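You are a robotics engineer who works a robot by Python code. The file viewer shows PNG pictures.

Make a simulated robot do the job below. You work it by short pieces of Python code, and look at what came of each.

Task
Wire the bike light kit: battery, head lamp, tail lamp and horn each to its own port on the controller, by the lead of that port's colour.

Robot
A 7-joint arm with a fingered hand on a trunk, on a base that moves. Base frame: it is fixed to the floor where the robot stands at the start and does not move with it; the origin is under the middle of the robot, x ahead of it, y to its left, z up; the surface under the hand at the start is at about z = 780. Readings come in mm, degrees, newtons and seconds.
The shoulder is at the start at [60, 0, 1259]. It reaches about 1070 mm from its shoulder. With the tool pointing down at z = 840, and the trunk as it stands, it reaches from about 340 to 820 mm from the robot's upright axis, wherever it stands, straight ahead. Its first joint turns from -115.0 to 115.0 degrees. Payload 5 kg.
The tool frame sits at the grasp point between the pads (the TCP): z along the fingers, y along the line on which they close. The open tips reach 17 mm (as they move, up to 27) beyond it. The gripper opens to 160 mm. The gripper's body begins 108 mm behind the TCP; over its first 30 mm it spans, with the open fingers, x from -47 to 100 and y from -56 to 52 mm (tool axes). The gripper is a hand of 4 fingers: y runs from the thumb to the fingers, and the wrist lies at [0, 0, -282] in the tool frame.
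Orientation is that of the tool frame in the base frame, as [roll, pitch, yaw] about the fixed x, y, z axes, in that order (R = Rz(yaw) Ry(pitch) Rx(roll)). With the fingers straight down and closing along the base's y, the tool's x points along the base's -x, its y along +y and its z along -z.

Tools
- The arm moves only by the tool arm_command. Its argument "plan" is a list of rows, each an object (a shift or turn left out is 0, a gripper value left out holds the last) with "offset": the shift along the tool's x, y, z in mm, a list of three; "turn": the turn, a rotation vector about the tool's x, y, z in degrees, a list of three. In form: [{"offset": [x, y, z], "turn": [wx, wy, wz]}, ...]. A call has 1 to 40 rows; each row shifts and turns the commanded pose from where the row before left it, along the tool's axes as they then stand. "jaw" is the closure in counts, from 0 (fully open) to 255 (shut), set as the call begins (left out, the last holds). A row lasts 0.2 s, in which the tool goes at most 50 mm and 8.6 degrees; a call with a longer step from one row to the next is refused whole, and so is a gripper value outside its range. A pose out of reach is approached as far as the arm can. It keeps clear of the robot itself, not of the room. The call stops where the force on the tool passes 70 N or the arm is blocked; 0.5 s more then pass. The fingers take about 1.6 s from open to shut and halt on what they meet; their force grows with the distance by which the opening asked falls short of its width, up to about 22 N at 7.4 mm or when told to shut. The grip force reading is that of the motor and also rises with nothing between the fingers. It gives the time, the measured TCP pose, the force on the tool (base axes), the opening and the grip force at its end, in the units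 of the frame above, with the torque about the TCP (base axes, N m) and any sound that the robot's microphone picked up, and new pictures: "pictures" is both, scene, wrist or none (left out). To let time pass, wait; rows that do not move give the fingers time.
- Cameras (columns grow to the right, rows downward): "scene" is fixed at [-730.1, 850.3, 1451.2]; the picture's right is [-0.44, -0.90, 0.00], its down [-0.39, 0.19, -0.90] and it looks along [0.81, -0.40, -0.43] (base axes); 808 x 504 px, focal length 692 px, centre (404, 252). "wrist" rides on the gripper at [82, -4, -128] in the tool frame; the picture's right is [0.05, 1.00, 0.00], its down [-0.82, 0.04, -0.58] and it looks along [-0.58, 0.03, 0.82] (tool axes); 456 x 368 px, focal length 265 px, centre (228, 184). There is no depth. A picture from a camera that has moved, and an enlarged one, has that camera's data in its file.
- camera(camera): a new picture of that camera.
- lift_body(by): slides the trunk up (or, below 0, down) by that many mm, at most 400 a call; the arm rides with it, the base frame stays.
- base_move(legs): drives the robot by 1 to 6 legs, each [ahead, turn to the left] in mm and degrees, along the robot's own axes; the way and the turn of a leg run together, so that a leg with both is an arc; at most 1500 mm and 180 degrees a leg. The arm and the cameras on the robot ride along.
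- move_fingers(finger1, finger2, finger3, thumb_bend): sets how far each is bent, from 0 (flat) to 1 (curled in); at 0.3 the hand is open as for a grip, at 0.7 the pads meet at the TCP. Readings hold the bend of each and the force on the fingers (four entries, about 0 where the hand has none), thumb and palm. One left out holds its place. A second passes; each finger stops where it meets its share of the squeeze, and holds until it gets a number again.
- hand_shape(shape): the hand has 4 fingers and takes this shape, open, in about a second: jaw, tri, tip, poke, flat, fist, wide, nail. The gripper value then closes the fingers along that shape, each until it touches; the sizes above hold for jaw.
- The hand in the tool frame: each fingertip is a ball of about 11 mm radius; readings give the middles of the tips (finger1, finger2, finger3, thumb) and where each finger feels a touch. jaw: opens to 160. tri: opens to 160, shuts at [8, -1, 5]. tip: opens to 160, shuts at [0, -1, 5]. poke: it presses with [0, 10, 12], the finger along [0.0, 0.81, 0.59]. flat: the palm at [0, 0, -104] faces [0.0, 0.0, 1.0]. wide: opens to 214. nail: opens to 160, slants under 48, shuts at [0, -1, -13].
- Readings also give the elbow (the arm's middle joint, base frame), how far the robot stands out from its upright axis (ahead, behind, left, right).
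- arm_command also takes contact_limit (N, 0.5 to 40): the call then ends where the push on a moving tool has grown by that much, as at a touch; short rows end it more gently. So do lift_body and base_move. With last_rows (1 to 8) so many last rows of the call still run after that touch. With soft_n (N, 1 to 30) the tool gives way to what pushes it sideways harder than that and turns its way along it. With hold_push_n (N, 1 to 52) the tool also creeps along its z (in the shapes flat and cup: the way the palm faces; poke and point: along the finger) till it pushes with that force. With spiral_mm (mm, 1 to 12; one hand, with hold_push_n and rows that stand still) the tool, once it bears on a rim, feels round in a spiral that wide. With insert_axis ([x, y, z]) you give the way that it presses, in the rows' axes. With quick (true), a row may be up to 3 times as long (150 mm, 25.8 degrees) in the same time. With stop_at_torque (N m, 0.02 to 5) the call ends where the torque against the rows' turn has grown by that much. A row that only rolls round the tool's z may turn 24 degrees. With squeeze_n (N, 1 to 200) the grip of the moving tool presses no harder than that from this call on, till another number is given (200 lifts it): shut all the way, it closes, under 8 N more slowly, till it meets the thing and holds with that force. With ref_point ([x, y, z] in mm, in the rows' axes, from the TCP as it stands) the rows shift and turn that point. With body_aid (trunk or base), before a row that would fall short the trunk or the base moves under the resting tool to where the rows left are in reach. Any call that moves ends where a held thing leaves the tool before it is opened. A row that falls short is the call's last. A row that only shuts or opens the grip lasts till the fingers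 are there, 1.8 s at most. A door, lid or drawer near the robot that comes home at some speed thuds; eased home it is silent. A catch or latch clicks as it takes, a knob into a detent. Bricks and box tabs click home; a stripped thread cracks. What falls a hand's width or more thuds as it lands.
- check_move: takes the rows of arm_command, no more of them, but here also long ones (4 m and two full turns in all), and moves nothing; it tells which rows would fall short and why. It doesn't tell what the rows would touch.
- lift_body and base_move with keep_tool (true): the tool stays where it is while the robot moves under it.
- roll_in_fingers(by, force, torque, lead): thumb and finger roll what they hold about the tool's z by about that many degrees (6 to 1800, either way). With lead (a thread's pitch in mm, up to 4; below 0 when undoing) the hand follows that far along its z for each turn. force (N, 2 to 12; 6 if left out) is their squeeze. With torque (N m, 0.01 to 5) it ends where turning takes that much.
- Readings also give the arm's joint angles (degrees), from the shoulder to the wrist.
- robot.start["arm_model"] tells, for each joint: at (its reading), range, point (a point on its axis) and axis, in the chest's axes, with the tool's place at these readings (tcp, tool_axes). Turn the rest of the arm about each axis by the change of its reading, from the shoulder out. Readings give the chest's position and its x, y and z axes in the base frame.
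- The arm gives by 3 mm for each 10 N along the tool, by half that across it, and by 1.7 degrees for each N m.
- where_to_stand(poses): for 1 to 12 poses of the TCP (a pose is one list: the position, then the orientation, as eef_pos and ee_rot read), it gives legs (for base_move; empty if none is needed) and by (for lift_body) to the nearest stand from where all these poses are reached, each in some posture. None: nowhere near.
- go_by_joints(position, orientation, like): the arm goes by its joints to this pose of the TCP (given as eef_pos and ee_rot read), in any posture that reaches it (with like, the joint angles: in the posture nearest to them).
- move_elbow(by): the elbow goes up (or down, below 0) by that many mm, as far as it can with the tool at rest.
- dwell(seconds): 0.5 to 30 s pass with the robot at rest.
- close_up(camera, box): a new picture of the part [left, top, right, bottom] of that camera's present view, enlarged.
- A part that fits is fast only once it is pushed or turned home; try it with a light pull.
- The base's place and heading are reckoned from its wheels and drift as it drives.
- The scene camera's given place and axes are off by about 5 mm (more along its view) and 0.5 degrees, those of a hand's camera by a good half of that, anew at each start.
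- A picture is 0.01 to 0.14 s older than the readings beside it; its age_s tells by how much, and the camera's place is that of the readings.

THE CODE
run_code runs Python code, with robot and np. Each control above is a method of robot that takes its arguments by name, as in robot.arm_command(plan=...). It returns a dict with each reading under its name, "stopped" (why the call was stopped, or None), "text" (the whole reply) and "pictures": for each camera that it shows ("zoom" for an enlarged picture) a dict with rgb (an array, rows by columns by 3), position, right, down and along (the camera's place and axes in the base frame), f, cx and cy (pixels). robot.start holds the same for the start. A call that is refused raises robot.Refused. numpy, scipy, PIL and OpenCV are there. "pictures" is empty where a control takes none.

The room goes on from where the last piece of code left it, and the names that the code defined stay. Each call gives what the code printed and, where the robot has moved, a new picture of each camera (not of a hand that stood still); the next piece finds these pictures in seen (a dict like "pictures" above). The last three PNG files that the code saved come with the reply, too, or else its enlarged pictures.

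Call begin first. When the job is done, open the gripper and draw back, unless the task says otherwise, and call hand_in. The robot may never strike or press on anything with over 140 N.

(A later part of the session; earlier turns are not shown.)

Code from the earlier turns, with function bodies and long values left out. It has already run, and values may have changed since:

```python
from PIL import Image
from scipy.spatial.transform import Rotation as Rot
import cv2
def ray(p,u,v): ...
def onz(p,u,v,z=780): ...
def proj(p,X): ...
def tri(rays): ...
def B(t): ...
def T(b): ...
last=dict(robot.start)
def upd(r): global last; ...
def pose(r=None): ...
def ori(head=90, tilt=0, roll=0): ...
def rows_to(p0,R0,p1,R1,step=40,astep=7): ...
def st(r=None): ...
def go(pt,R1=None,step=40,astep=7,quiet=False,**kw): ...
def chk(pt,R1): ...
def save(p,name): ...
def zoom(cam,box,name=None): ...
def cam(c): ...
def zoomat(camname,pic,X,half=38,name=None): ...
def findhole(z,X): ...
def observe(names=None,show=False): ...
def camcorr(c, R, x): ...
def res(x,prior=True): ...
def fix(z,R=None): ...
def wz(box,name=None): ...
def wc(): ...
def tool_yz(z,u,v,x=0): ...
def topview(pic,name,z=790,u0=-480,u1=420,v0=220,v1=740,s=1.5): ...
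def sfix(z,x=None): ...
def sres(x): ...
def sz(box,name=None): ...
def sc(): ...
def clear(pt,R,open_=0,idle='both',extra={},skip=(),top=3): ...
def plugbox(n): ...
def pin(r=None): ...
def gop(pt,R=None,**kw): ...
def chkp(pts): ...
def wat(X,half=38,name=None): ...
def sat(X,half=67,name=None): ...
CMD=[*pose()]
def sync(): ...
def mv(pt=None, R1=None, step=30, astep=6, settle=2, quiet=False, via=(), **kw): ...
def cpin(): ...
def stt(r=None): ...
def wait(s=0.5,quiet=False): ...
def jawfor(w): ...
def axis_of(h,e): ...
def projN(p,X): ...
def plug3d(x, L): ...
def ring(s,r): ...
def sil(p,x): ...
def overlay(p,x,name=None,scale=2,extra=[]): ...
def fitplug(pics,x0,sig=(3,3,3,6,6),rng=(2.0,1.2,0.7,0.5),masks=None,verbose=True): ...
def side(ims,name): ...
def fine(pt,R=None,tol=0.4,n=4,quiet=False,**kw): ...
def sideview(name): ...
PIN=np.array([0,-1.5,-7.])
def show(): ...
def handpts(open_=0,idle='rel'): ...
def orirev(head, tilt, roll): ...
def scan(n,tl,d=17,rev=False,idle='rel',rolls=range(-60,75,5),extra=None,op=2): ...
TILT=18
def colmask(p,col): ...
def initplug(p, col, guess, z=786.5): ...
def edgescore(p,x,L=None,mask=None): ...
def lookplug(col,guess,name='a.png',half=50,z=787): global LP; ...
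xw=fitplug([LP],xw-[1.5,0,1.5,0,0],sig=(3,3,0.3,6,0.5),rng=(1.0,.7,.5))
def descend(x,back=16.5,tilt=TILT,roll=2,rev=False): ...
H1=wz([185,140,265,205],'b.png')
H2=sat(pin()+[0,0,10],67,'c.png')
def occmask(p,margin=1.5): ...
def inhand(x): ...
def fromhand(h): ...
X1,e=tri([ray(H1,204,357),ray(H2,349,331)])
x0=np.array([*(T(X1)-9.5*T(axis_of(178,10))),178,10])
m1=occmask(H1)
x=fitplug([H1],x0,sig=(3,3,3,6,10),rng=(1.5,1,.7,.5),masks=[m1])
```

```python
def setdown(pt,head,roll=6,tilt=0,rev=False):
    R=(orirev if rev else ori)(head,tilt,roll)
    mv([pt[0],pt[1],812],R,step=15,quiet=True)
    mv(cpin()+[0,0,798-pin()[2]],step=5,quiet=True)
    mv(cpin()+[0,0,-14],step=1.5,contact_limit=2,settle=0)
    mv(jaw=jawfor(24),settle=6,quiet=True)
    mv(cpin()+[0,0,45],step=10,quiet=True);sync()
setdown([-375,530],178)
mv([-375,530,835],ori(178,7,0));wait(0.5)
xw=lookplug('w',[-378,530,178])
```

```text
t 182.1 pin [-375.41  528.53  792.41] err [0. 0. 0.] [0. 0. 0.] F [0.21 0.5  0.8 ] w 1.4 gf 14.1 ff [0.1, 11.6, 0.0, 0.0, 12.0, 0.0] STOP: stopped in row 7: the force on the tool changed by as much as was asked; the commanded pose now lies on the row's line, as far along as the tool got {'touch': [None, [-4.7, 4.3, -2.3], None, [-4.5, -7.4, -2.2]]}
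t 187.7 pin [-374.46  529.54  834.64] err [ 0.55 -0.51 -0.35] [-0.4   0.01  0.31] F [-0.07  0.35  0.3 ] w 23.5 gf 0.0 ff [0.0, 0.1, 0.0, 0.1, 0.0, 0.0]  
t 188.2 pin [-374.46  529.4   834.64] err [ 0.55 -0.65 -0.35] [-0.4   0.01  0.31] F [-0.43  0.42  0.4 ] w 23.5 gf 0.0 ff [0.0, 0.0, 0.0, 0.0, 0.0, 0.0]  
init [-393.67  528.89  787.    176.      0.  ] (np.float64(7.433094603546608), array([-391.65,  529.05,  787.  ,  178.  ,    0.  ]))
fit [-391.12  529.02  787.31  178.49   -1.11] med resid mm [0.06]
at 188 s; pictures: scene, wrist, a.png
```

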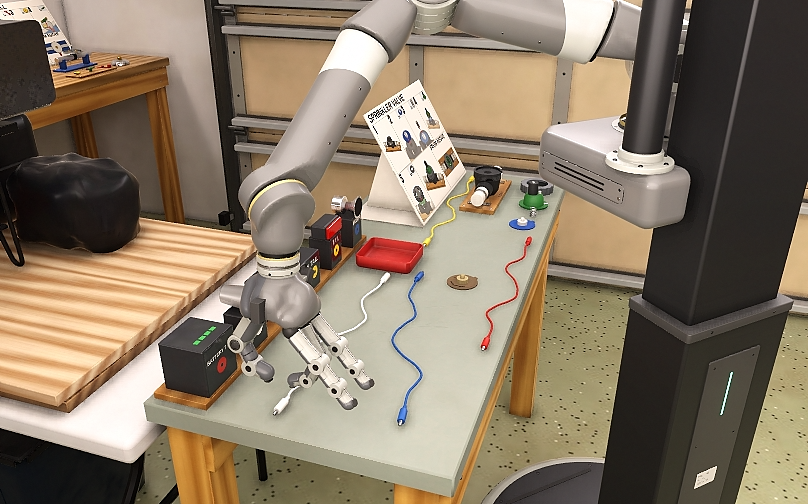

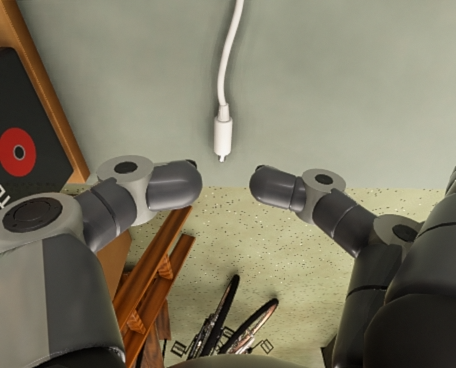

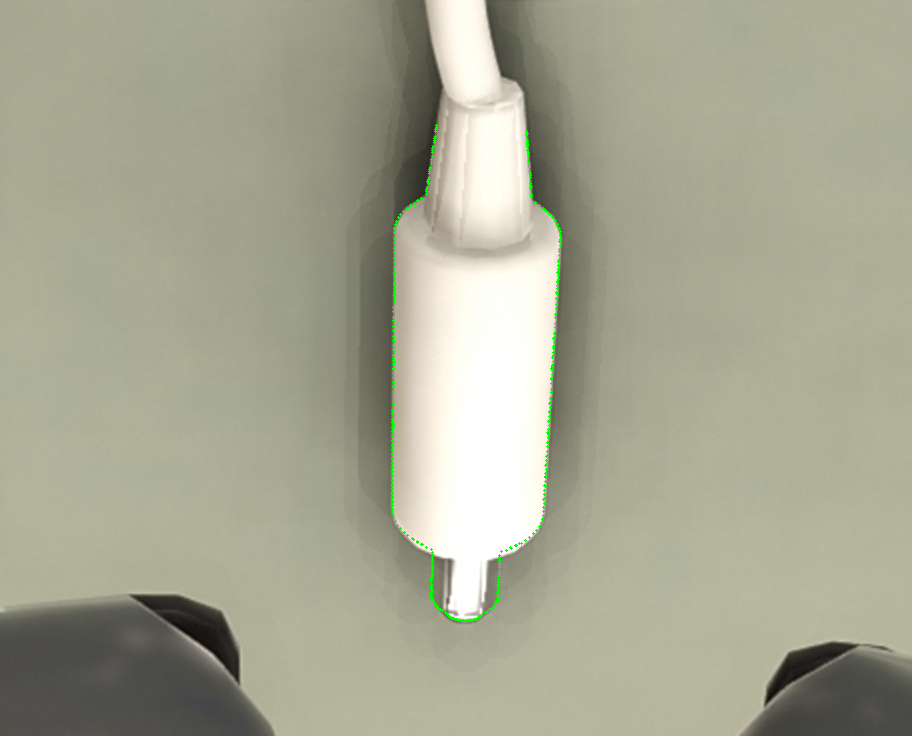

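```python
descend(xw,back=18,tilt=7,roll=1)
r=mv(cpin()+[0,0,-1.5],settle=2);show()
r=mv(jaw=255,squeeze_n=8,settle=6);show()
r=mv(cpin()+[0,0,25],step=5);show()
r=mv(jaw=255,squeeze_n=200,settle=6);wait(1);show()
def lookhand(h0,name='a.png',rng=(2,1.5,1,.7,.5)):
    global H1
    H1=wz([183,135,267,215])
    x0=fromhand(h0);m1=occmask(H1)
    f=edgescore(H1,x0,mask=m1);p,R=pose();best=(-1,)
    for dx in np.arange(-4,4.1,0.5):
        for dy in np.arange(-2.5,2.6,0.4):
            for dt in (-6,-3,0,3,6):
                h=(h0[0]+[dx,dy,0],h0[1]);
                Rr=Rot.from_euler('y',dt,degrees=True).as_matrix();c=np.array([0,0,h0[0][2]])
                x=fromhand((c+Rr@(h[0]-c),Rr@h[1]));s_=f(x)
                if s_>best[0]:best=(s_,x)
    x=fitplug([H1],best[1],sig=(3,3,3,6,10),rng=(1,.7,.5),masks=[occmask(H1,0.8)])
    h=inhand(x);print('in hand',h[0],'tilt',np.degrees(np.arcsin(h[1][2])).round(1),'yaw',np.degrees(np.arcsin(h[1][1])).round(1))
    overlay(H1,x,name);return h
HH=lookhand((np.array([-18,-1,-4.]),np.array([-np.cos(.1),0,np.sin(.1)])))
H2=sat(pin()+[0,0,10],67);overlay(H2,fromhand(HH),'b.png',1);
```

```text
t 193.1 pin [-374.09  526.52  786.11] err [0. 0. 0.] [0. 0. 0.] F [-0.    0.42  1.1 ] w 23.7 gf 0.2 ff [0.0, 0.4, 0.0, 0.0, 0.2, 0.0] STOP: stopped in row 11: the force on the tool changed by as much as was asked; the commanded pose now lies on the row's line, as far along as the tool got {'touch': [None, [6.2, 15.5, -1.3], None, None]}
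off target [-0.23 -1.95]
nail [[30.2, 124.4, -14.5], [0.7, 22.4, -12.0], [-29.8, 124.6, -15.2], [0.1, -25.5, -14.4]] w 23.7 gf 0.2 [0.0, 0.4, 0.0, 0.0, 0.2, 0.0] [None, [6.2, 15.5, -1.3], None, None]
t 193.7 pin [-373.1   527.09  785.51] err [0.98 0.58 0.9 ] [0. 0. 0.] F [ 0.36 -0.49  3.6 ] w 24.4 gf 0.1 ff [0.1, 1.0, 0.0, 0.1, 2.3, 0.0]  {'touch': [None, [5.6, 14.8, -1.5], None, [7.6, -15.4, -2.5]]}
nail [[30.2, 124.4, -14.5], [0.7, 22.4, -12.0], [-29.8, 124.6, -15.2], [0.1, -25.5, -14.4]] w 24.4 gf 0.1 [0.1, 1.0, 0.0, 0.1, 2.3, 0.0] [None, [5.6, 14.8, -1.5], None, [7.6, -15.4, -2.5]]
t 195.6 pin [-372.27  525.62  785.7 ] err [ 1.85 -0.97  1.1 ] [-0.61 -0.28 -0.12] F [ 0.37 -1.34  3.5 ] w 5.8 gf 4.6 ff [3.2, 3.5, 0.3, 0.0, 3.8, 0.0]  {'touch': [[30.9, 119.4, -1.4], [-0.5, 3.4, -9.3], None, [1.4, -8.4, -9.1]]}
nail [[29.9, 119.0, -10.5], [0.1, 11.6, -12.0], [-29.5, 112.4, -4.2], [0.3, -17.5, -13.9]] w 5.8 gf 4.6 [3.2, 3.5, 0.3, 0.0, 3.8, 0.0] [[30.9, 119.4, -1.4], [-0.5, 3.4, -9.3], None, [1.4, -8.4, -9.1]]
t 197.3 pin [-372.42  526.96  810.51] err [1.69 0.44 0.9 ] [-0.01 -0.2   0.1 ] F [0.14 0.14 0.6 ] w 5.4 gf 4.9 ff [0.0, 3.4, 0.0, 0.0, 3.4, 0.1]  {'touch': [None, [0.1, 4.1, -7.6], None, [1.0, -8.0, -8.7]]}
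nail [[30.1, 109.9, -2.5], [0.1, 11.6, -12.0], [-30.2, 110.4, -3.8], [0.3, -17.5, -13.9]] w 5.4 gf 4.9 [0.0, 3.4, 0.0, 0.0, 3.4, 0.1] [None, [0.1, 4.1, -7.6], None, [1.0, -8.0, -8.7]]
t 199.0 pin [-372.49  526.89  810.41] err [1.62 0.37 0.8 ] [-0.01 -0.2   0.1 ] F [-0.29  0.42 -0.2 ] w 5.4 gf 5.0 ff [0.0, 3.4, 0.1, 0.1, 3.4, 0.0]  {'touch': [None, [0.0, 3.8, -7.8], None, [0.9, -7.7, -8.7]]}
t 200.0 pin [-372.49  526.89  810.41] err [1.62 0.37 0.8 ] [-0.01 -0.2   0.1 ] F [ 0.28  0.43 -0.1 ] w 5.3 gf 5.1 ff [0.0, 3.7, 0.0, 0.0, 3.6, 0.1]  {'touch': [None, [0.2, 3.2, -8.2], None, [0.1, -7.7, -8.8]]}
nail [[30.1, 114.7, -8.0], [-0.7, 10.7, -12.1], [-30.0, 117.0, -7.8], [0.3, -17.5, -13.9]] w 5.3 gf 5.1 [0.0, 3.7, 0.0, 0.0, 3.6, 0.1] [None, [0.2, 3.2, -8.2], None, [0.1, -7.7, -8.8]]
fit [-393.23  526.85  811.77  179.79   -1.8 ] med resid mm [0.05]
in hand [-20.73  -0.82  -5.73] tilt 9.0 yaw 1.5
at 200 s; pictures: scene, wrist, a.png, b.png
```

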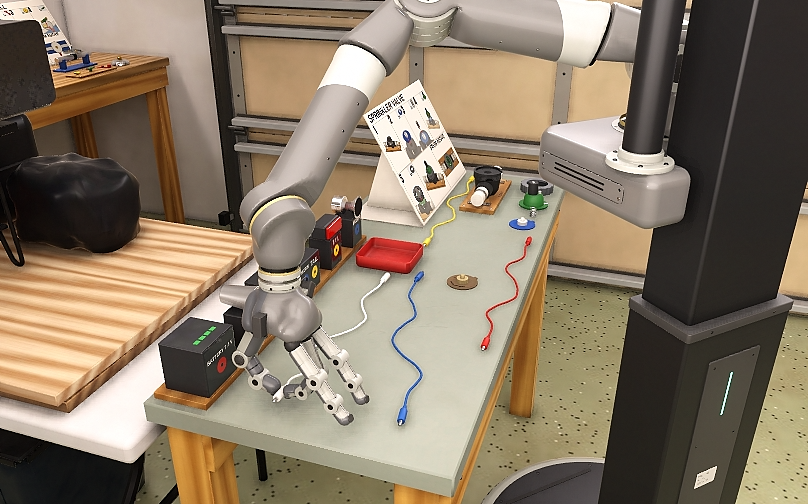

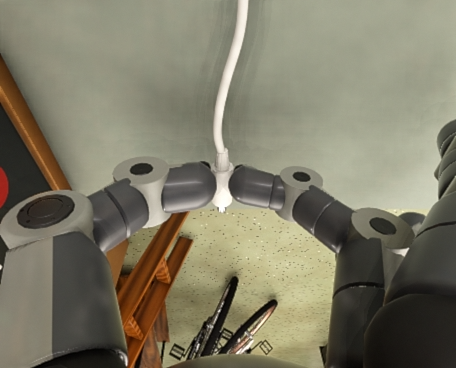

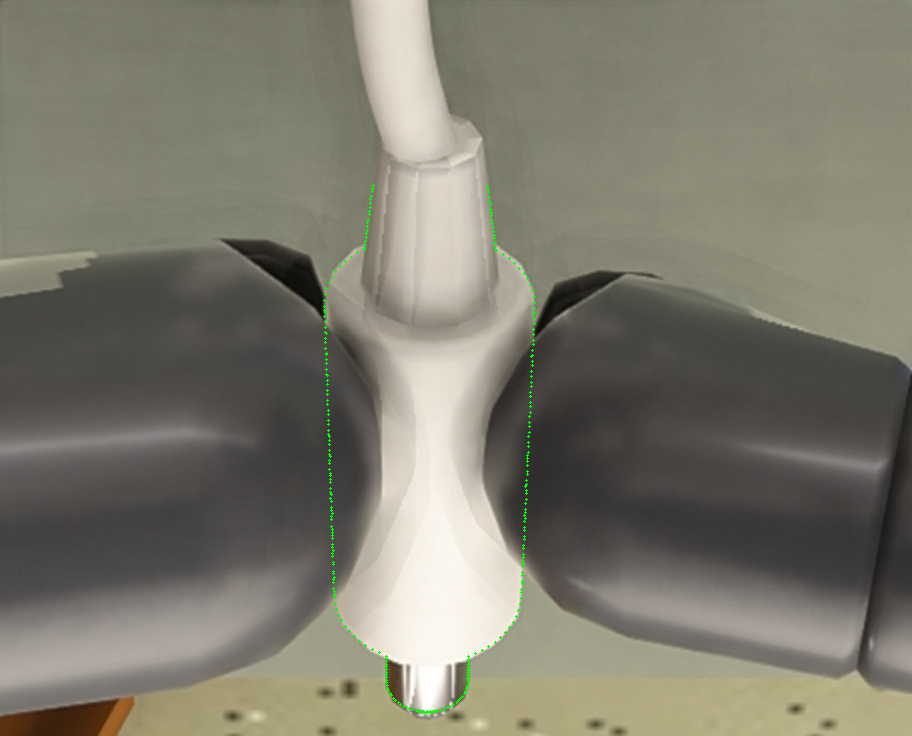

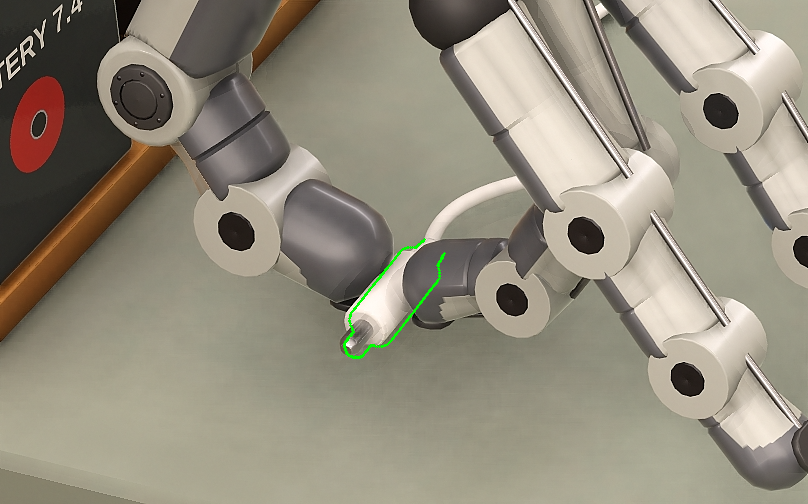

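```python
for sq in [5,8,12,200]:
    r=mv(squeeze_n=sq,settle=5,quiet=True);wait(1,True);show()
print(r['text'])
HH=lookhand(HH)
```

```text
nail [[30.0, 100.7, 1.2], [-0.7, 10.7, -12.1], [-30.5, 106.3, -0.4], [0.3, -17.5, -13.9]] w 5.0 gf 4.7 [0.0, 3.7, 0.0, 0.0, 3.9, 0.0] [None, [-0.2, 3.0, -8.3], None, [0.7, -8.1, -9.5]]
nail [[29.8, 107.7, -2.6], [-0.7, 10.7, -12.1], [-30.3, 109.7, -2.3], [0.3, -17.5, -13.9]] w 5.1 gf 4.5 [0.0, 3.8, 0.1, 0.1, 3.9, 0.1] [None, [-0.2, 3.5, -9.5], None, [0.5, -7.7, -9.4]]
nail [[30.9, 110.8, -4.3], [-0.7, 10.7, -12.1], [-30.0, 114.0, -6.2], [0.3, -17.5, -13.9]] w 5.1 gf 5.1 [0.0, 3.8, 0.0, 0.1, 3.9, 0.0] [None, [0.7, 2.7, -8.4], None, [0.9, -8.1, -8.6]]
nail [[30.4, 115.5, -7.1], [-0.7, 10.7, -12.1], [-29.6, 117.7, -9.2], [0.3, -17.5, -13.9]] w 5.1 gf 4.2 [0.0, 3.8, 0.0, 0.1, 4.0, 0.0] [None, [0.0, 2.1, -9.1], None, [0.4, -8.3, -8.8]]
t: 208.5
eef_pos: [114.7, 634.2, 803.5]
ee_rot: [178.9, 7.2, -47.5]
wrist_force: [0.9, 1.0, 0.4]
mean force: [-0.01, 0.03, -0.08]
torque: [0.0, 0.01, -0.02]
grip_width: 5.1
grip_force: 5.1
shape: nail
bend: [0.1, 0.74, 0.06, 0.58]
finger forces: [0.1, 3.9, 0.1, 0.0, 3.9, 0.0]
fingertips: [[30.4, 115.5, -7.1], [-0.7, 10.7, -12.1], [-29.6, 117.7, -9.2], [0.3, -17.5, -13.9]]
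touch: [-, [0.4, 3.2, -8.7], -, [0.8, -8.1, -9.3]]
joint angles: [-56.7, 73.4, 39.1, 81.6, -64.2, 45.8, -121.2]
elbow: [247.5, 329.4, 1340.2]
joints allow a turn about the tool's z of: [360.0, -50.0]
trunk travel left (down, up): [-868.0, 122.0]
robot x, y, heading: [-0.5, -2.7, 0.2]
stands out: [332.0, 302.0, 701.0, 345.0]
chest position: [-0.0, -0.8, 1259.1]
chest axes: [[1.0, 0.0, 0.0], [0.0, 1.0, -0.0003], [0.0, 0.0003, 1.0]]
fit [-393.07  526.88  811.99  179.79   -2.07] med resid mm [0.05]
in hand [-20.61  -0.85  -5.97] tilt 9.3 yaw 1.4
at 210 s; pictures: scene, wrist, a.png
```

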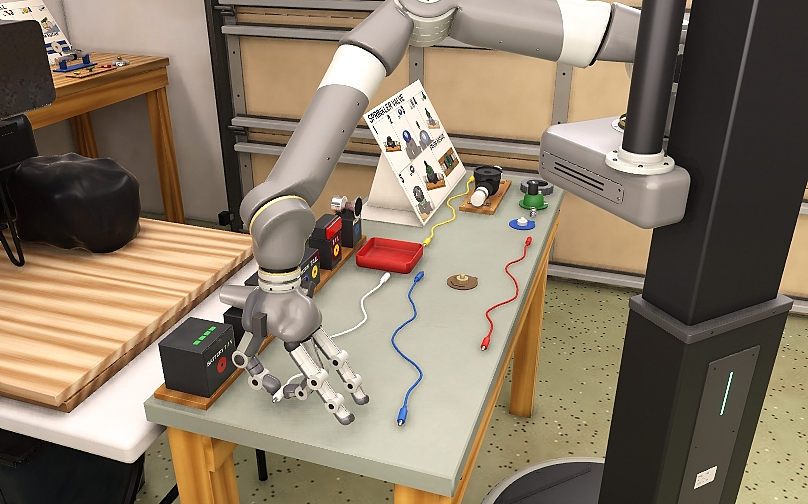

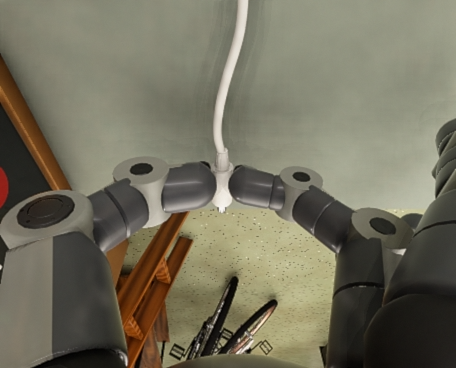

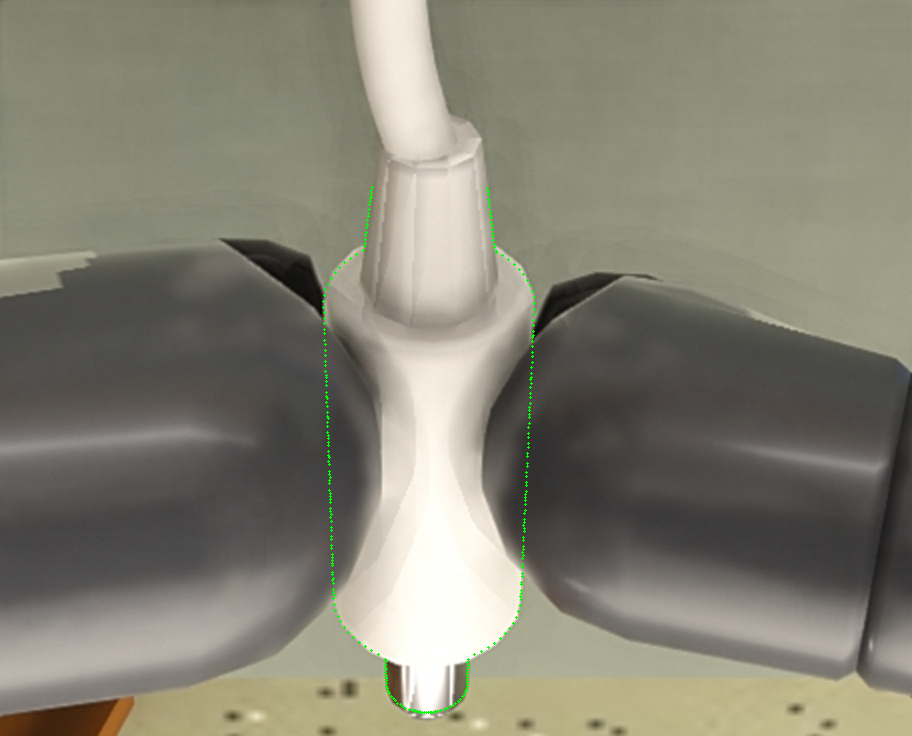

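```python
mv([-372,527,800],ori(178.5,7,10),step=5)
for j in [251,255]:
    r=mv(jaw=j,settle=4,quiet=True);wait(0.5,True);show()
for i in range(3):wait(2,True);show()
```

```text
t 210.5 pin [-370.89  527.2   799.98] err [ 1.14  0.19 -0.02] [-0.03 -0.19  0.28] F [ 0.72 -0.7   0.2 ] w 5.1 gf 5.4 ff [0.0, 3.8, 0.1, 0.0, 3.8, 0.1]  {'touch': [None, [-0.7, 3.3, -8.5], None, [0.3, -7.6, -9.1]]}
nail [[30.4, 115.5, -7.1], [-0.7, 10.7, -12.1], [-29.4, 119.5, -8.6], [0.3, -17.5, -13.9]] w 5.1 gf 4.8 [0.0, 3.8, 0.0, 0.0, 3.7, 0.1] [None, [-0.2, 3.1, -9.0], None, [1.8, -7.7, -9.3]]
nail [[30.4, 115.5, -7.1], [-0.7, 10.7, -12.1], [-29.4, 119.5, -8.6], [0.3, -17.5, -13.9]] w 5.1 gf 4.8 [0.0, 3.8, 0.1, 0.0, 3.8, 0.1] [None, [0.5, 2.9, -9.3], None, [0.8, -7.7, -9.1]]
nail [[30.4, 115.5, -7.1], [-0.7, 10.7, -12.1], [-29.4, 119.5, -8.6], [0.3, -17.5, -13.9]] w 5.1 gf 5.5 [0.0, 3.8, 0.0, 0.0, 3.8, 0.0] [None, [-0.1, 3.3, -9.4], None, [0.7, -7.6, -9.3]]
nail [[30.4, 115.5, -7.1], [-0.7, 10.7, -12.1], [-29.4, 119.5, -8.6], [0.3, -17.5, -13.9]] w 5.1 gf 4.8 [0.1, 3.8, 0.1, 0.0, 3.8, 0.0] [None, [-0.3, 2.9, -8.2], None, [1.3, -7.9, -8.4]]
nail [[30.4, 115.5, -7.1], [-0.7, 10.7, -12.1], [-29.4, 119.5, -8.6], [0.3, -17.5, -13.9]] w 5.1 gf 4.8 [0.0, 3.8, 0.0, 0.0, 3.8, 0.0] [None, [0.4, 3.1, -8.8], None, [1.2, -7.5, -9.0]]
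at 220 s; pictures: scene, wrist
```

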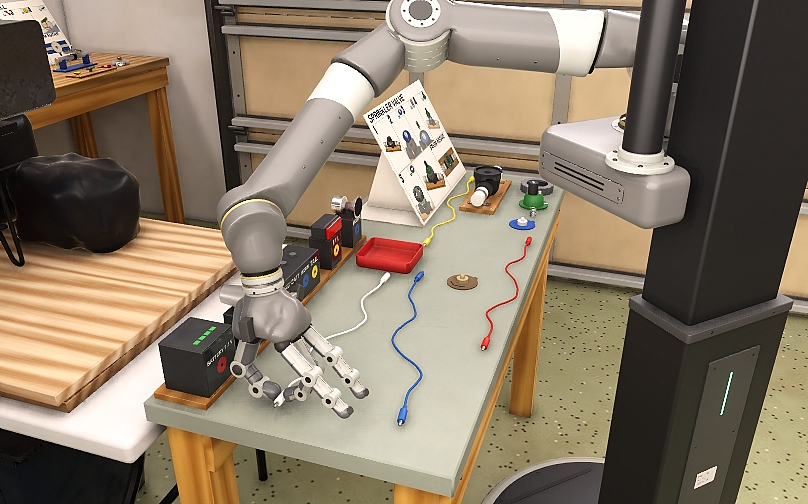

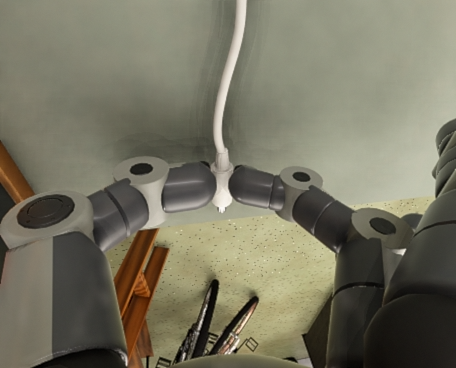

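```python
r=upd(robot.move_fingers(finger2=0.85,thumb_bend=0.85));show();print(r['bend'])
for i in range(3):wait(1,True);show()
HH=lookhand(HH)
```

```text
fingers [[29.9, 115.2, -6.9], [0.5, 8.0, -8.5], [-29.4, 119.5, -8.6], [-0.2, -12.3, -6.6]] w 116.5 gf 0.0 [0.0, 0.1, 0.0, 0.0, 0.0, 0.0] None
[0.09, 0.74, 0.06, 0.65]
fingers [[29.9, 115.2, -6.9], [0.5, 8.0, -8.5], [-29.4, 119.5, -8.6], [-0.2, -12.3, -6.6]] w 116.4 gf 0.0 [0.0, 0.0, 0.0, 0.0, 0.0, 0.0] None
fingers [[29.9, 115.2, -6.9], [0.5, 8.0, -8.5], [-29.4, 119.5, -8.6], [-0.2, -12.3, -6.6]] w 116.4 gf 0.1 [0.0, 0.0, 0.0, 0.1, 0.1, 0.0] None
fingers [[29.9, 115.2, -6.9], [0.5, 8.0, -8.5], [-29.4, 119.5, -8.6], [-0.2, -12.3, -6.6]] w 116.4 gf 0.1 [0.1, 0.0, 0.0, 0.0, 0.0, 0.0] None
fit [-386.62  524.75  798.62  183.34  -16.08] med resid mm [0.1]
in hand [-15.26   1.05  -3.23] tilt 23.4 yaw 1.6
at 224 s; pictures: scene, wrist, a.png
```

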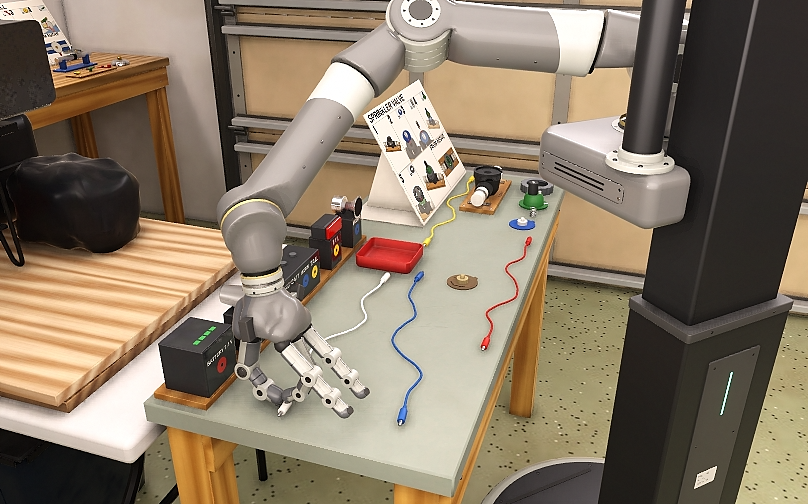

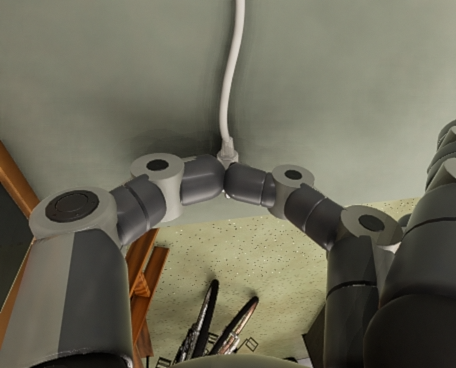

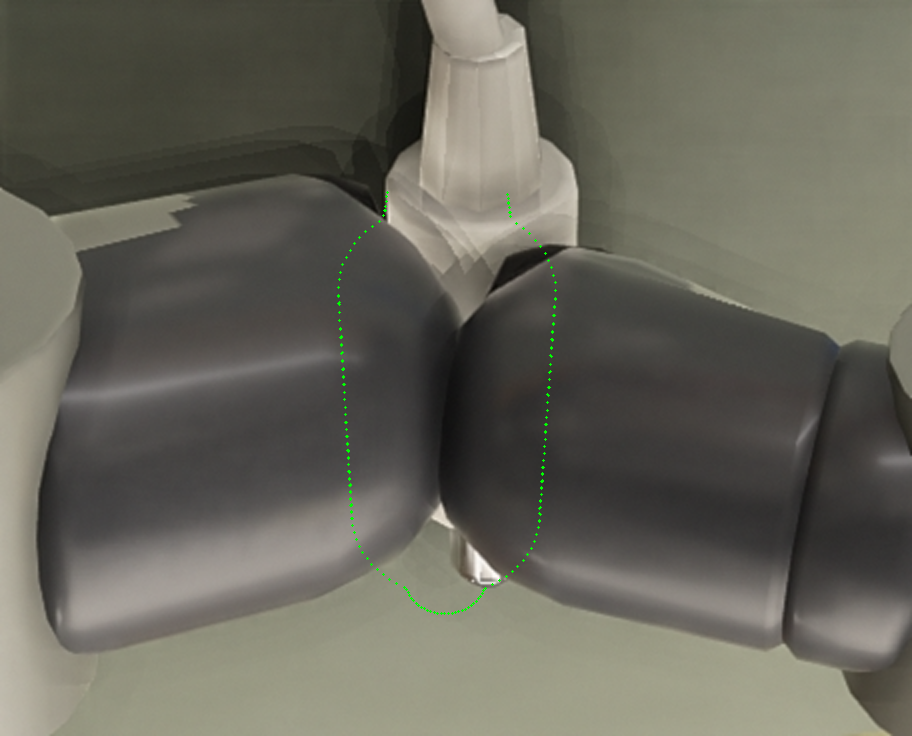

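```python
mv(cpin()+[0,0,36],ori(178.5,5,1),step=10,quiet=True)
mv(jaw=jawfor(24),settle=5,quiet=True);wait(1.5,True);show()
xw=lookplug('w',[-372,525,178])
def grab():
    r=upd(robot.arm_command(plan=[{}]*8,jaw=255,squeeze_n=5,hold_push_n=3));show()
    p,R=pose();CMD[0]=p.copy()
    r=mv(cpin()+[0,0,24],step=6,quiet=True);wait(1,True);show()
    if r['stopped']:return
    for sq in [10,200]:
        r=mv(squeeze_n=sq,settle=5,quiet=True);wait(1,True);show()
    sync()
descend(xw,back=17,tilt=5,roll=1)
grab()
HH=lookhand((np.array([-18,-1,-5.]),np.array([-np.cos(.08),0,np.sin(.08)])),'b.png')
```

```text
nail [[29.7, 125.2, -15.1], [-0.5, 22.1, -11.9], [-30.5, 124.2, -14.5], [-0.4, -24.0, -13.8]] w 21.9 gf 0.0 [0.1, 0.0, 0.0, 0.0, 0.0, 0.1] None
init [-396.63  519.67  787.    186.      0.  ] (np.float64(7.460066714118125), array([-392.81,  521.58,  787.  ,  182.  ,    0.  ]))
fit [-392.57  521.37  786.64  182.32   -1.59] med resid mm [0.01]
t 234.3 pin [-376.63  523.01  786.75] err [0. 0. 0.] [0. 0. 0.] F [-0.08  0.92  2.1 ] w 23.9 gf 0.1 ff [0.0, 0.2, 0.0, 0.0, 1.0, 0.1] STOP: stopped in row 11: the force on the tool changed by as much as was asked; the commanded pose now lies on the row's line, as far along as the tool got {'touch': [None, None, None, [5.8, -17.7, -1.6]]}
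off target [-0.53  1.08]
nail [[29.7, 125.2, -15.1], [0.2, 23.0, -11.6], [-30.5, 124.2, -14.5], [0.0, -25.3, -13.8]] w 23.9 gf 0.1 [0.0, 0.2, 0.0, 0.0, 1.0, 0.1] [None, None, None, [5.8, -17.7, -1.6]]
nail [[31.1, 115.1, -6.9], [0.8, 10.9, -12.2], [-29.7, 107.5, -2.0], [-0.4, -17.3, -14.4]] w 5.3 gf 4.9 [3.5, 3.6, 2.0, 0.1, 3.8, 0.0] [[31.0, 114.2, 1.7], [0.3, 4.8, -9.2], [-30.7, 105.5, 7.2], [0.3, -8.1, -8.2]]
nail [[29.9, 105.3, 0.1], [0.8, 10.9, -12.2], [-30.2, 100.8, 1.8], [-0.4, -17.3, -14.4]] w 5.3 gf 5.4 [0.0, 3.7, 0.1, 0.1, 3.7, 0.1] [None, [0.0, 3.8, -8.9], None, [0.0, -7.9, -8.8]]
nail [[29.8, 109.8, -3.7], [0.8, 10.9, -12.2], [-30.1, 110.9, -3.4], [-0.4, -17.3, -14.4]] w 5.3 gf 4.9 [0.0, 3.7, 0.1, 0.0, 3.7, 0.0] [None, [-0.9, 3.9, -8.9], None, [0.1, -7.8, -9.3]]
nail [[29.9, 115.8, -8.1], [0.8, 10.9, -12.2], [-29.5, 115.3, -7.0], [-0.4, -17.3, -14.4]] w 5.3 gf 5.3 [0.0, 3.7, 0.0, 0.0, 3.6, 0.0] [None, [-0.2, 4.1, -9.0], None, [0.1, -8.8, -8.9]]
fit [-391.58  521.53  809.84  182.94   -2.64] med resid mm [0.07]
in hand [-15.42  -0.94  -7.48] tilt 7.1 yaw 0.5
at 244 s; pictures: scene, wrist, a.png, b.png
```

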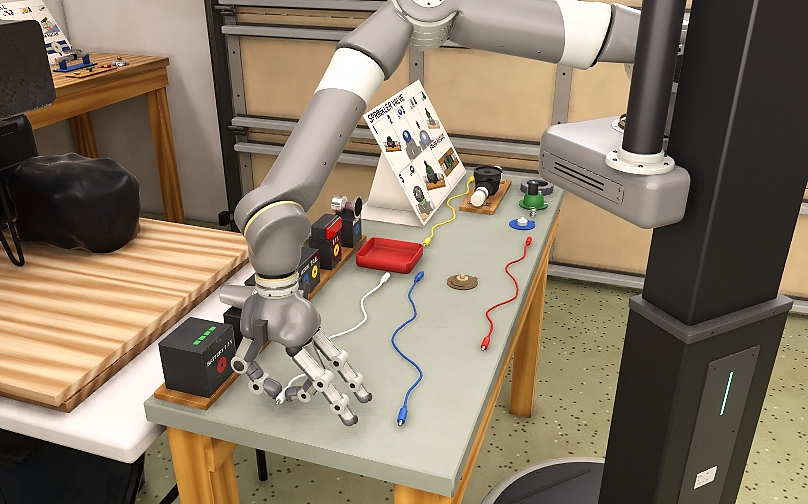

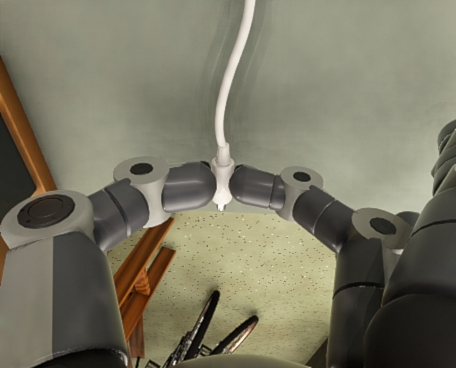

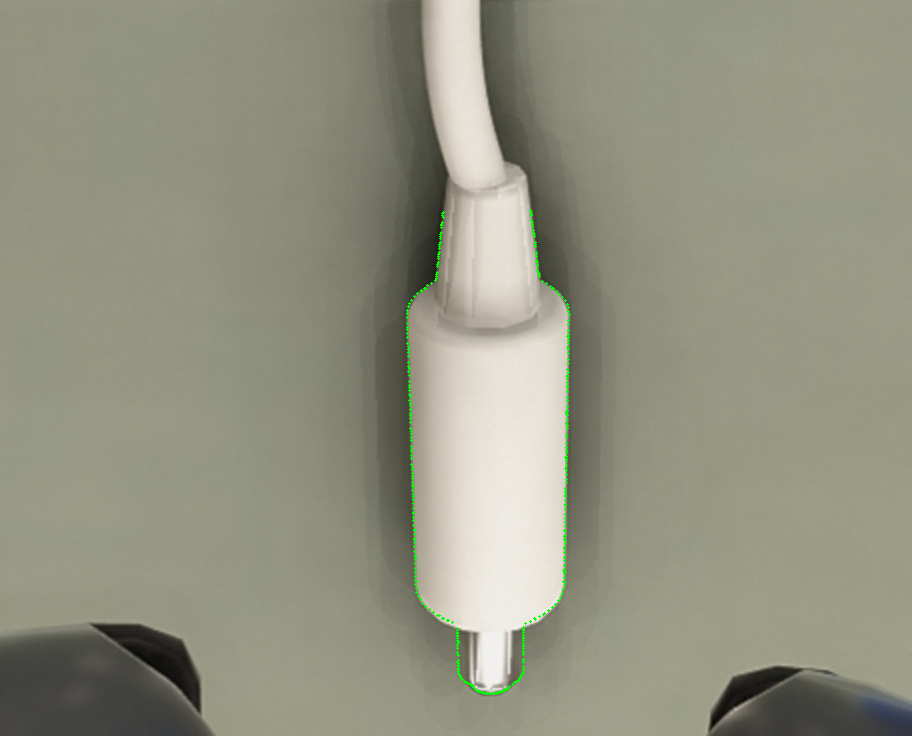

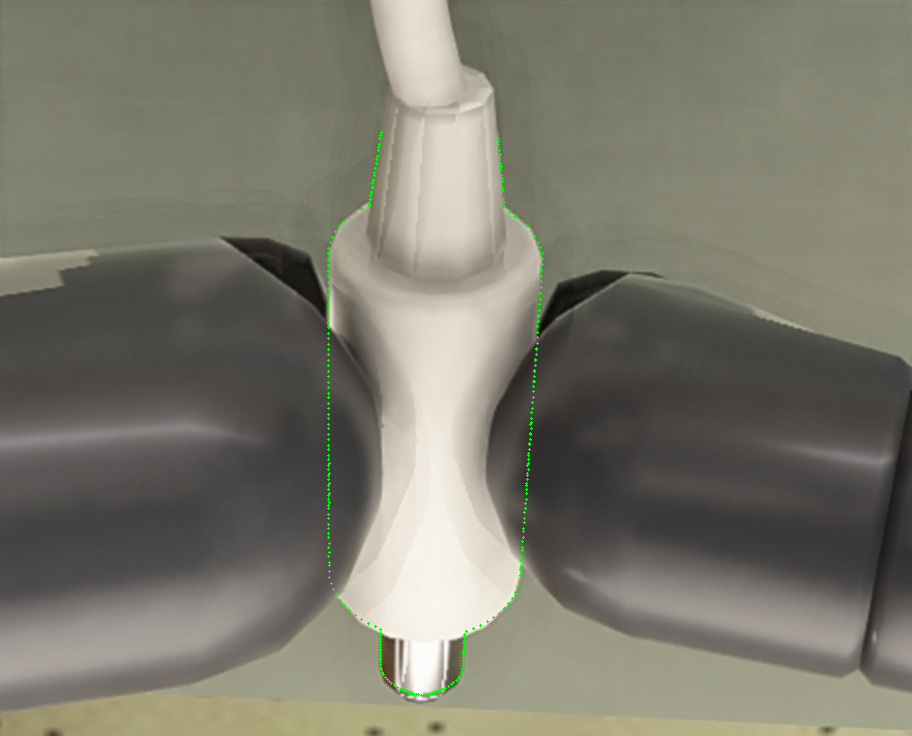

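```python
setdown([-372,523],180,roll=6,tilt=5)
mv([-372,523,835],ori(180,0,0.5));wait(0.5)
xw=lookplug('w',[-372,523,180])
descend(xw,back=18,tilt=0,roll=0.5)
def grab(push=5):
    r=upd(robot.arm_command(plan=[{}]*4,hold_push_n=push));show()
    r=upd(robot.arm_command(plan=[{}]*8,jaw=255,squeeze_n=5,hold_push_n=push+3));show()
    p,R=pose();CMD[0]=p.copy()
    r=mv(cpin()+[0,0,26],step=6,quiet=True);wait(1,True);show()
    if r['stopped']:return
    for sq in [10,200]:
        r=mv(squeeze_n=sq,settle=5,quiet=True);wait(1,True);show()
    sync()
grab()
HH=lookhand((np.array([-18,-1,-6.5]),np.array([-1,0,0.])),'b.png')
```

```text
t 249.0 pin [-372.48  523.69  785.68] err [0. 0. 0.] [0. 0. 0.] F [ 0.5  -0.63  1.2 ] w 5.3 gf 5.1 ff [0.0, 4.0, 0.1, 0.0, 5.1, 0.0] STOP: stopped in row 10: the force on the tool changed by as much as was asked; the commanded pose now lies on the row's line, as far along as the tool got {'touch': [None, [-0.3, 3.0, -8.4], None, [1.1, -9.1, -6.6]]}
t 254.2 pin [-371.79  524.32  837.39] err [0.17 1.32 2.39] [ 0.    0.3  -0.14] F [0.56 0.71 0.2 ] w 24.2 gf 0.0 ff [0.1, 0.0, 0.1, 0.0, 0.0, 0.2]  
t 254.7 pin [-371.94  524.03  836.59] err [0.03 1.03 1.59] [ 0.    0.2  -0.14] F [-0.29  0.28 -0.4 ] w 24.2 gf 0.1 ff [0.0, 0.0, 0.0, 0.1, 0.1, 0.1]  
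init [-392.92  519.61  787.    184.      0.  ] (np.float64(7.389089305062792), array([-390.49,  520.69,  787.  ,  182.  ,    0.  ]))
fit [-390.02  520.54  786.88  182.17   -1.55] med resid mm [0.07]
t 259.5 pin [-372.52  519.79  786.19] err [0. 0. 0.] [0. 0. 0.] F [0.28 0.43 2.1 ] w 24.1 gf 0.0 ff [0.0, 0.5, 0.0, 0.1, 1.9, 0.0] STOP: stopped in row 10: the force on the tool changed by as much as was asked; the commanded pose now lies on the row's line, as far along as the tool got {'touch': [None, [2.3, 16.0, -0.8], None, [0.5, -25.0, -1.7]]}
off target [-0.49 -1.38]
nail [[29.7, 123.4, -12.8], [-0.4, 22.7, -12.1], [-29.5, 125.0, -14.4], [0.0, -23.9, -14.0]] w 24.1 gf 0.0 [0.0, 0.5, 0.0, 0.1, 1.9, 0.0] [None, [2.3, 16.0, -0.8], None, [0.5, -25.0, -1.7]]
nail [[29.7, 123.4, -12.8], [0.2, 22.6, -11.7], [-29.5, 125.0, -14.4], [0.0, -23.9, -14.0]] w 23.8 gf 0.1 [0.0, 1.3, 0.0, 0.0, 3.9, 0.0] [None, [2.0, 16.7, -0.9], None, [0.2, -25.1, -1.7]]
nail [[30.0, 115.1, -6.3], [0.1, 12.1, -12.0], [-29.7, 112.3, -6.3], [0.4, -16.7, -14.8]] w 6.1 gf 4.8 [4.1, 3.5, 3.1, 0.1, 5.0, 0.0] [[29.4, 114.3, 2.3], [-1.4, 3.3, -10.5], [-30.5, 113.0, 1.1], [-0.4, -10.3, -7.6]]
nail [[30.2, 100.4, 2.1], [-0.4, 11.3, -11.9], [-30.5, 101.2, 2.5], [-0.4, -16.8, -14.2]] w 5.7 gf 5.0 [0.1, 3.8, 0.0, 0.0, 3.7, 0.0] [None, [-0.1, 3.1, -8.9], None, [-0.4, -7.4, -10.1]]
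nail [[30.1, 95.4, 3.9], [-0.4, 11.3, -11.9], [-29.7, 95.0, 3.3], [-0.4, -16.8, -14.2]] w 4.1 gf 10.1 [0.1, 8.1, 0.1, 0.0, 7.9, 0.0] [None, [0.1, 2.6, -8.6], None, [0.3, -6.4, -9.6]]
nail [[29.9, 94.4, 5.3], [0.1, 9.9, -12.4], [-29.7, 95.0, 3.3], [0.7, -16.0, -14.2]] w 3.3 gf 22.1 [0.0, 17.6, 0.0, 0.0, 17.2, 0.0] [None, [0.1, 2.0, -9.1], None, [-0.4, -7.1, -10.1]]
fit [-389.15  517.13  807.9   182.35   -1.26] med resid mm [0.06]
in hand [-17.05  -0.19  -8.47] tilt 1.4 yaw -0.0
at 271 s; pictures: scene, wrist, a.png, b.png
```

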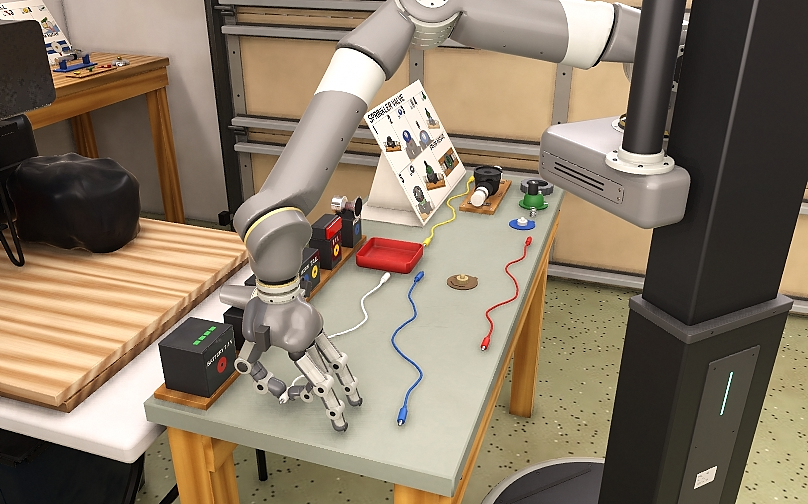

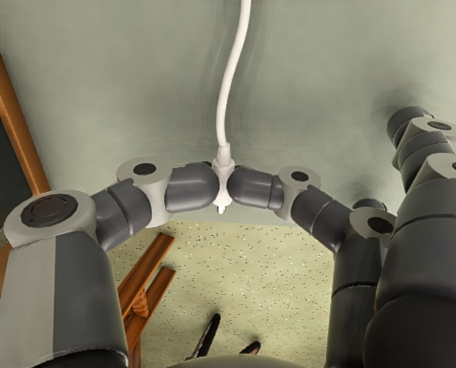

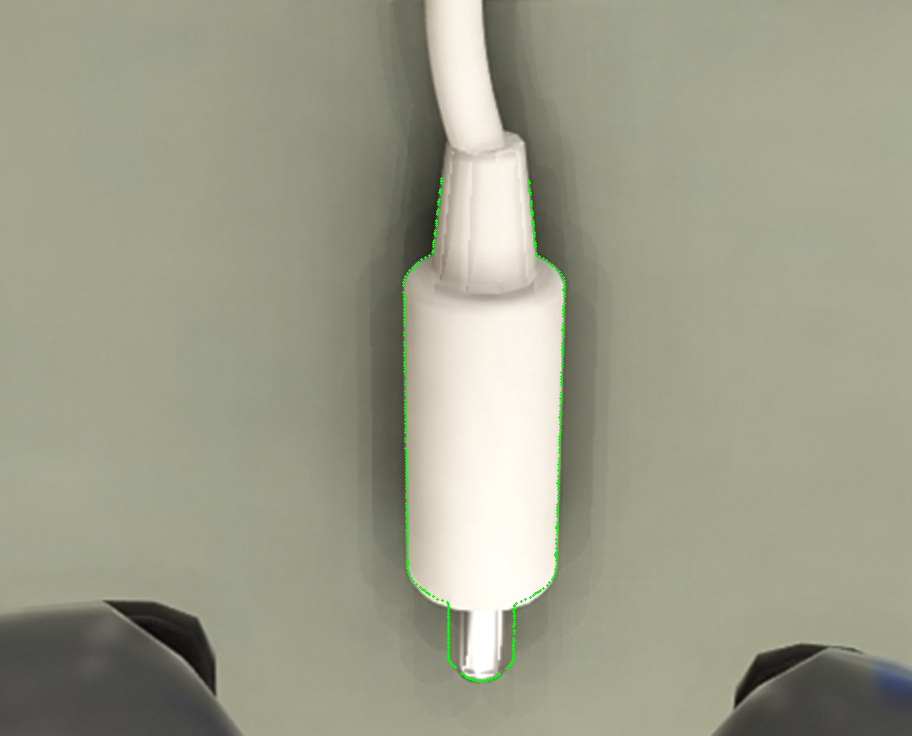

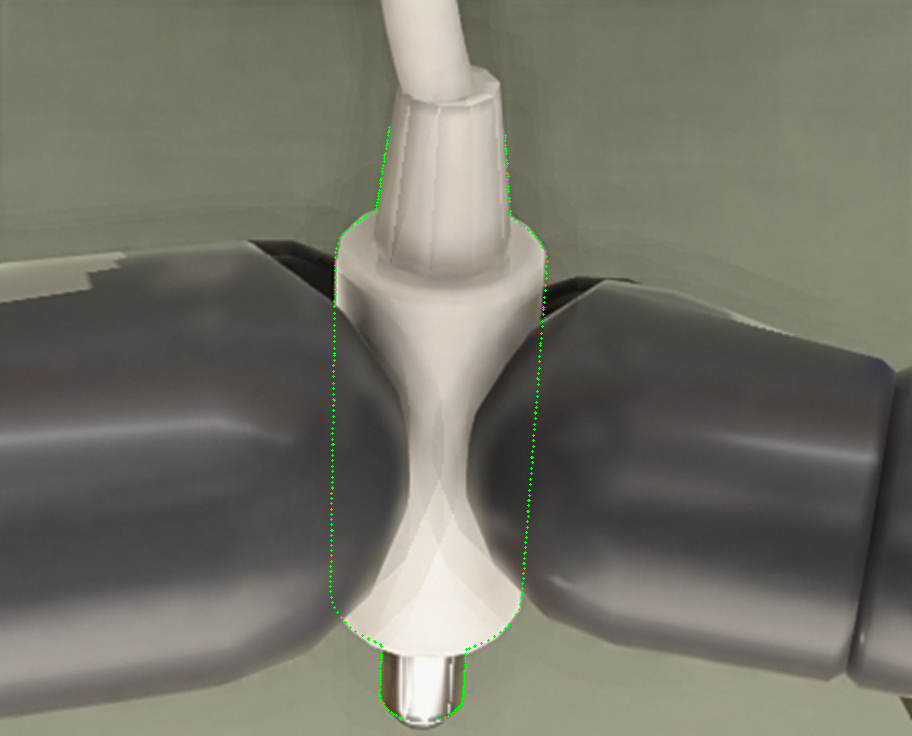

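```python
r=upd(robot.move_fingers(finger3=0.0));show()
mv([-400,480,1000],ori(150,0,5),step=20);wait(1);show()
HH=lookhand(HH,'a.png')
H2=sat(pin()+[0,0,0],67,'b.png')
zz=overlay(H2,fromhand(HH),None,1.5)
p,R=pose()
for t in (last['fingertips'][1],last['fingertips'][3]):
    a=proj(H2,p+R@np.array(t))*1.5;cv2.circle(zz,(int(a[0]),int(a[1])),int(11*1.5*H2['f']/np.linalg.norm(p-H2['position'])),(255,0,255),1)
Image.fromarray(zz).save('b.png')
```

```text
fingers [[29.9, 94.4, 5.3], [0.1, 9.9, -12.4], [-30.4, 119.2, -11.3], [0.7, -16.0, -14.2]] w 101.5 gf 17.2 [0.0, 17.2, 0.0, 0.0, 16.7, 0.0] [None, [-0.3, 2.2, -8.0], None, [-0.3, -6.3, -9.4]]
t 274.5 pin [-400.85  478.05 1002.34] err [-0.86 -1.94  2.34] [0.1  0.17 0.06] F [-0.07  0.35 -0.4 ] w 101.5 gf 16.8 ff [0.0, 17.4, 0.0, 0.1, 16.5, 0.0]  {'touch': [None, [0.8, 3.1, -9.8], None, [0.0, -7.0, -8.5]]}
t 275.6 pin [-400.85  477.77 1002.44] err [-0.86 -2.23  2.44] [0.1  0.17 0.16] F [-0.07  0.21  0.4 ] w 101.5 gf 17.3 ff [0.1, 17.4, 0.0, 0.0, 16.6, 0.1]  {'touch': [None, [0.5, 3.0, -8.6], None, [-0.6, -6.5, -8.4]]}
fingers [[29.9, 94.4, 5.3], [0.1, 9.9, -12.4], [-29.9, 120.7, -12.9], [0.7, -16.0, -14.2]] w 101.5 gf 17.3 [0.1, 17.4, 0.0, 0.0, 16.6, 0.1] [None, [0.5, 3.0, -8.6], None, [-0.6, -6.5, -8.4]]
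fit [-415.45  486.45 1003.14  150.49   -0.52] med resid mm [0.08]
in hand [-16.99  -1.71  -7.66] tilt 0.7 yaw 0.3
at 276 s; pictures: scene, wrist, a.png, b.png
```

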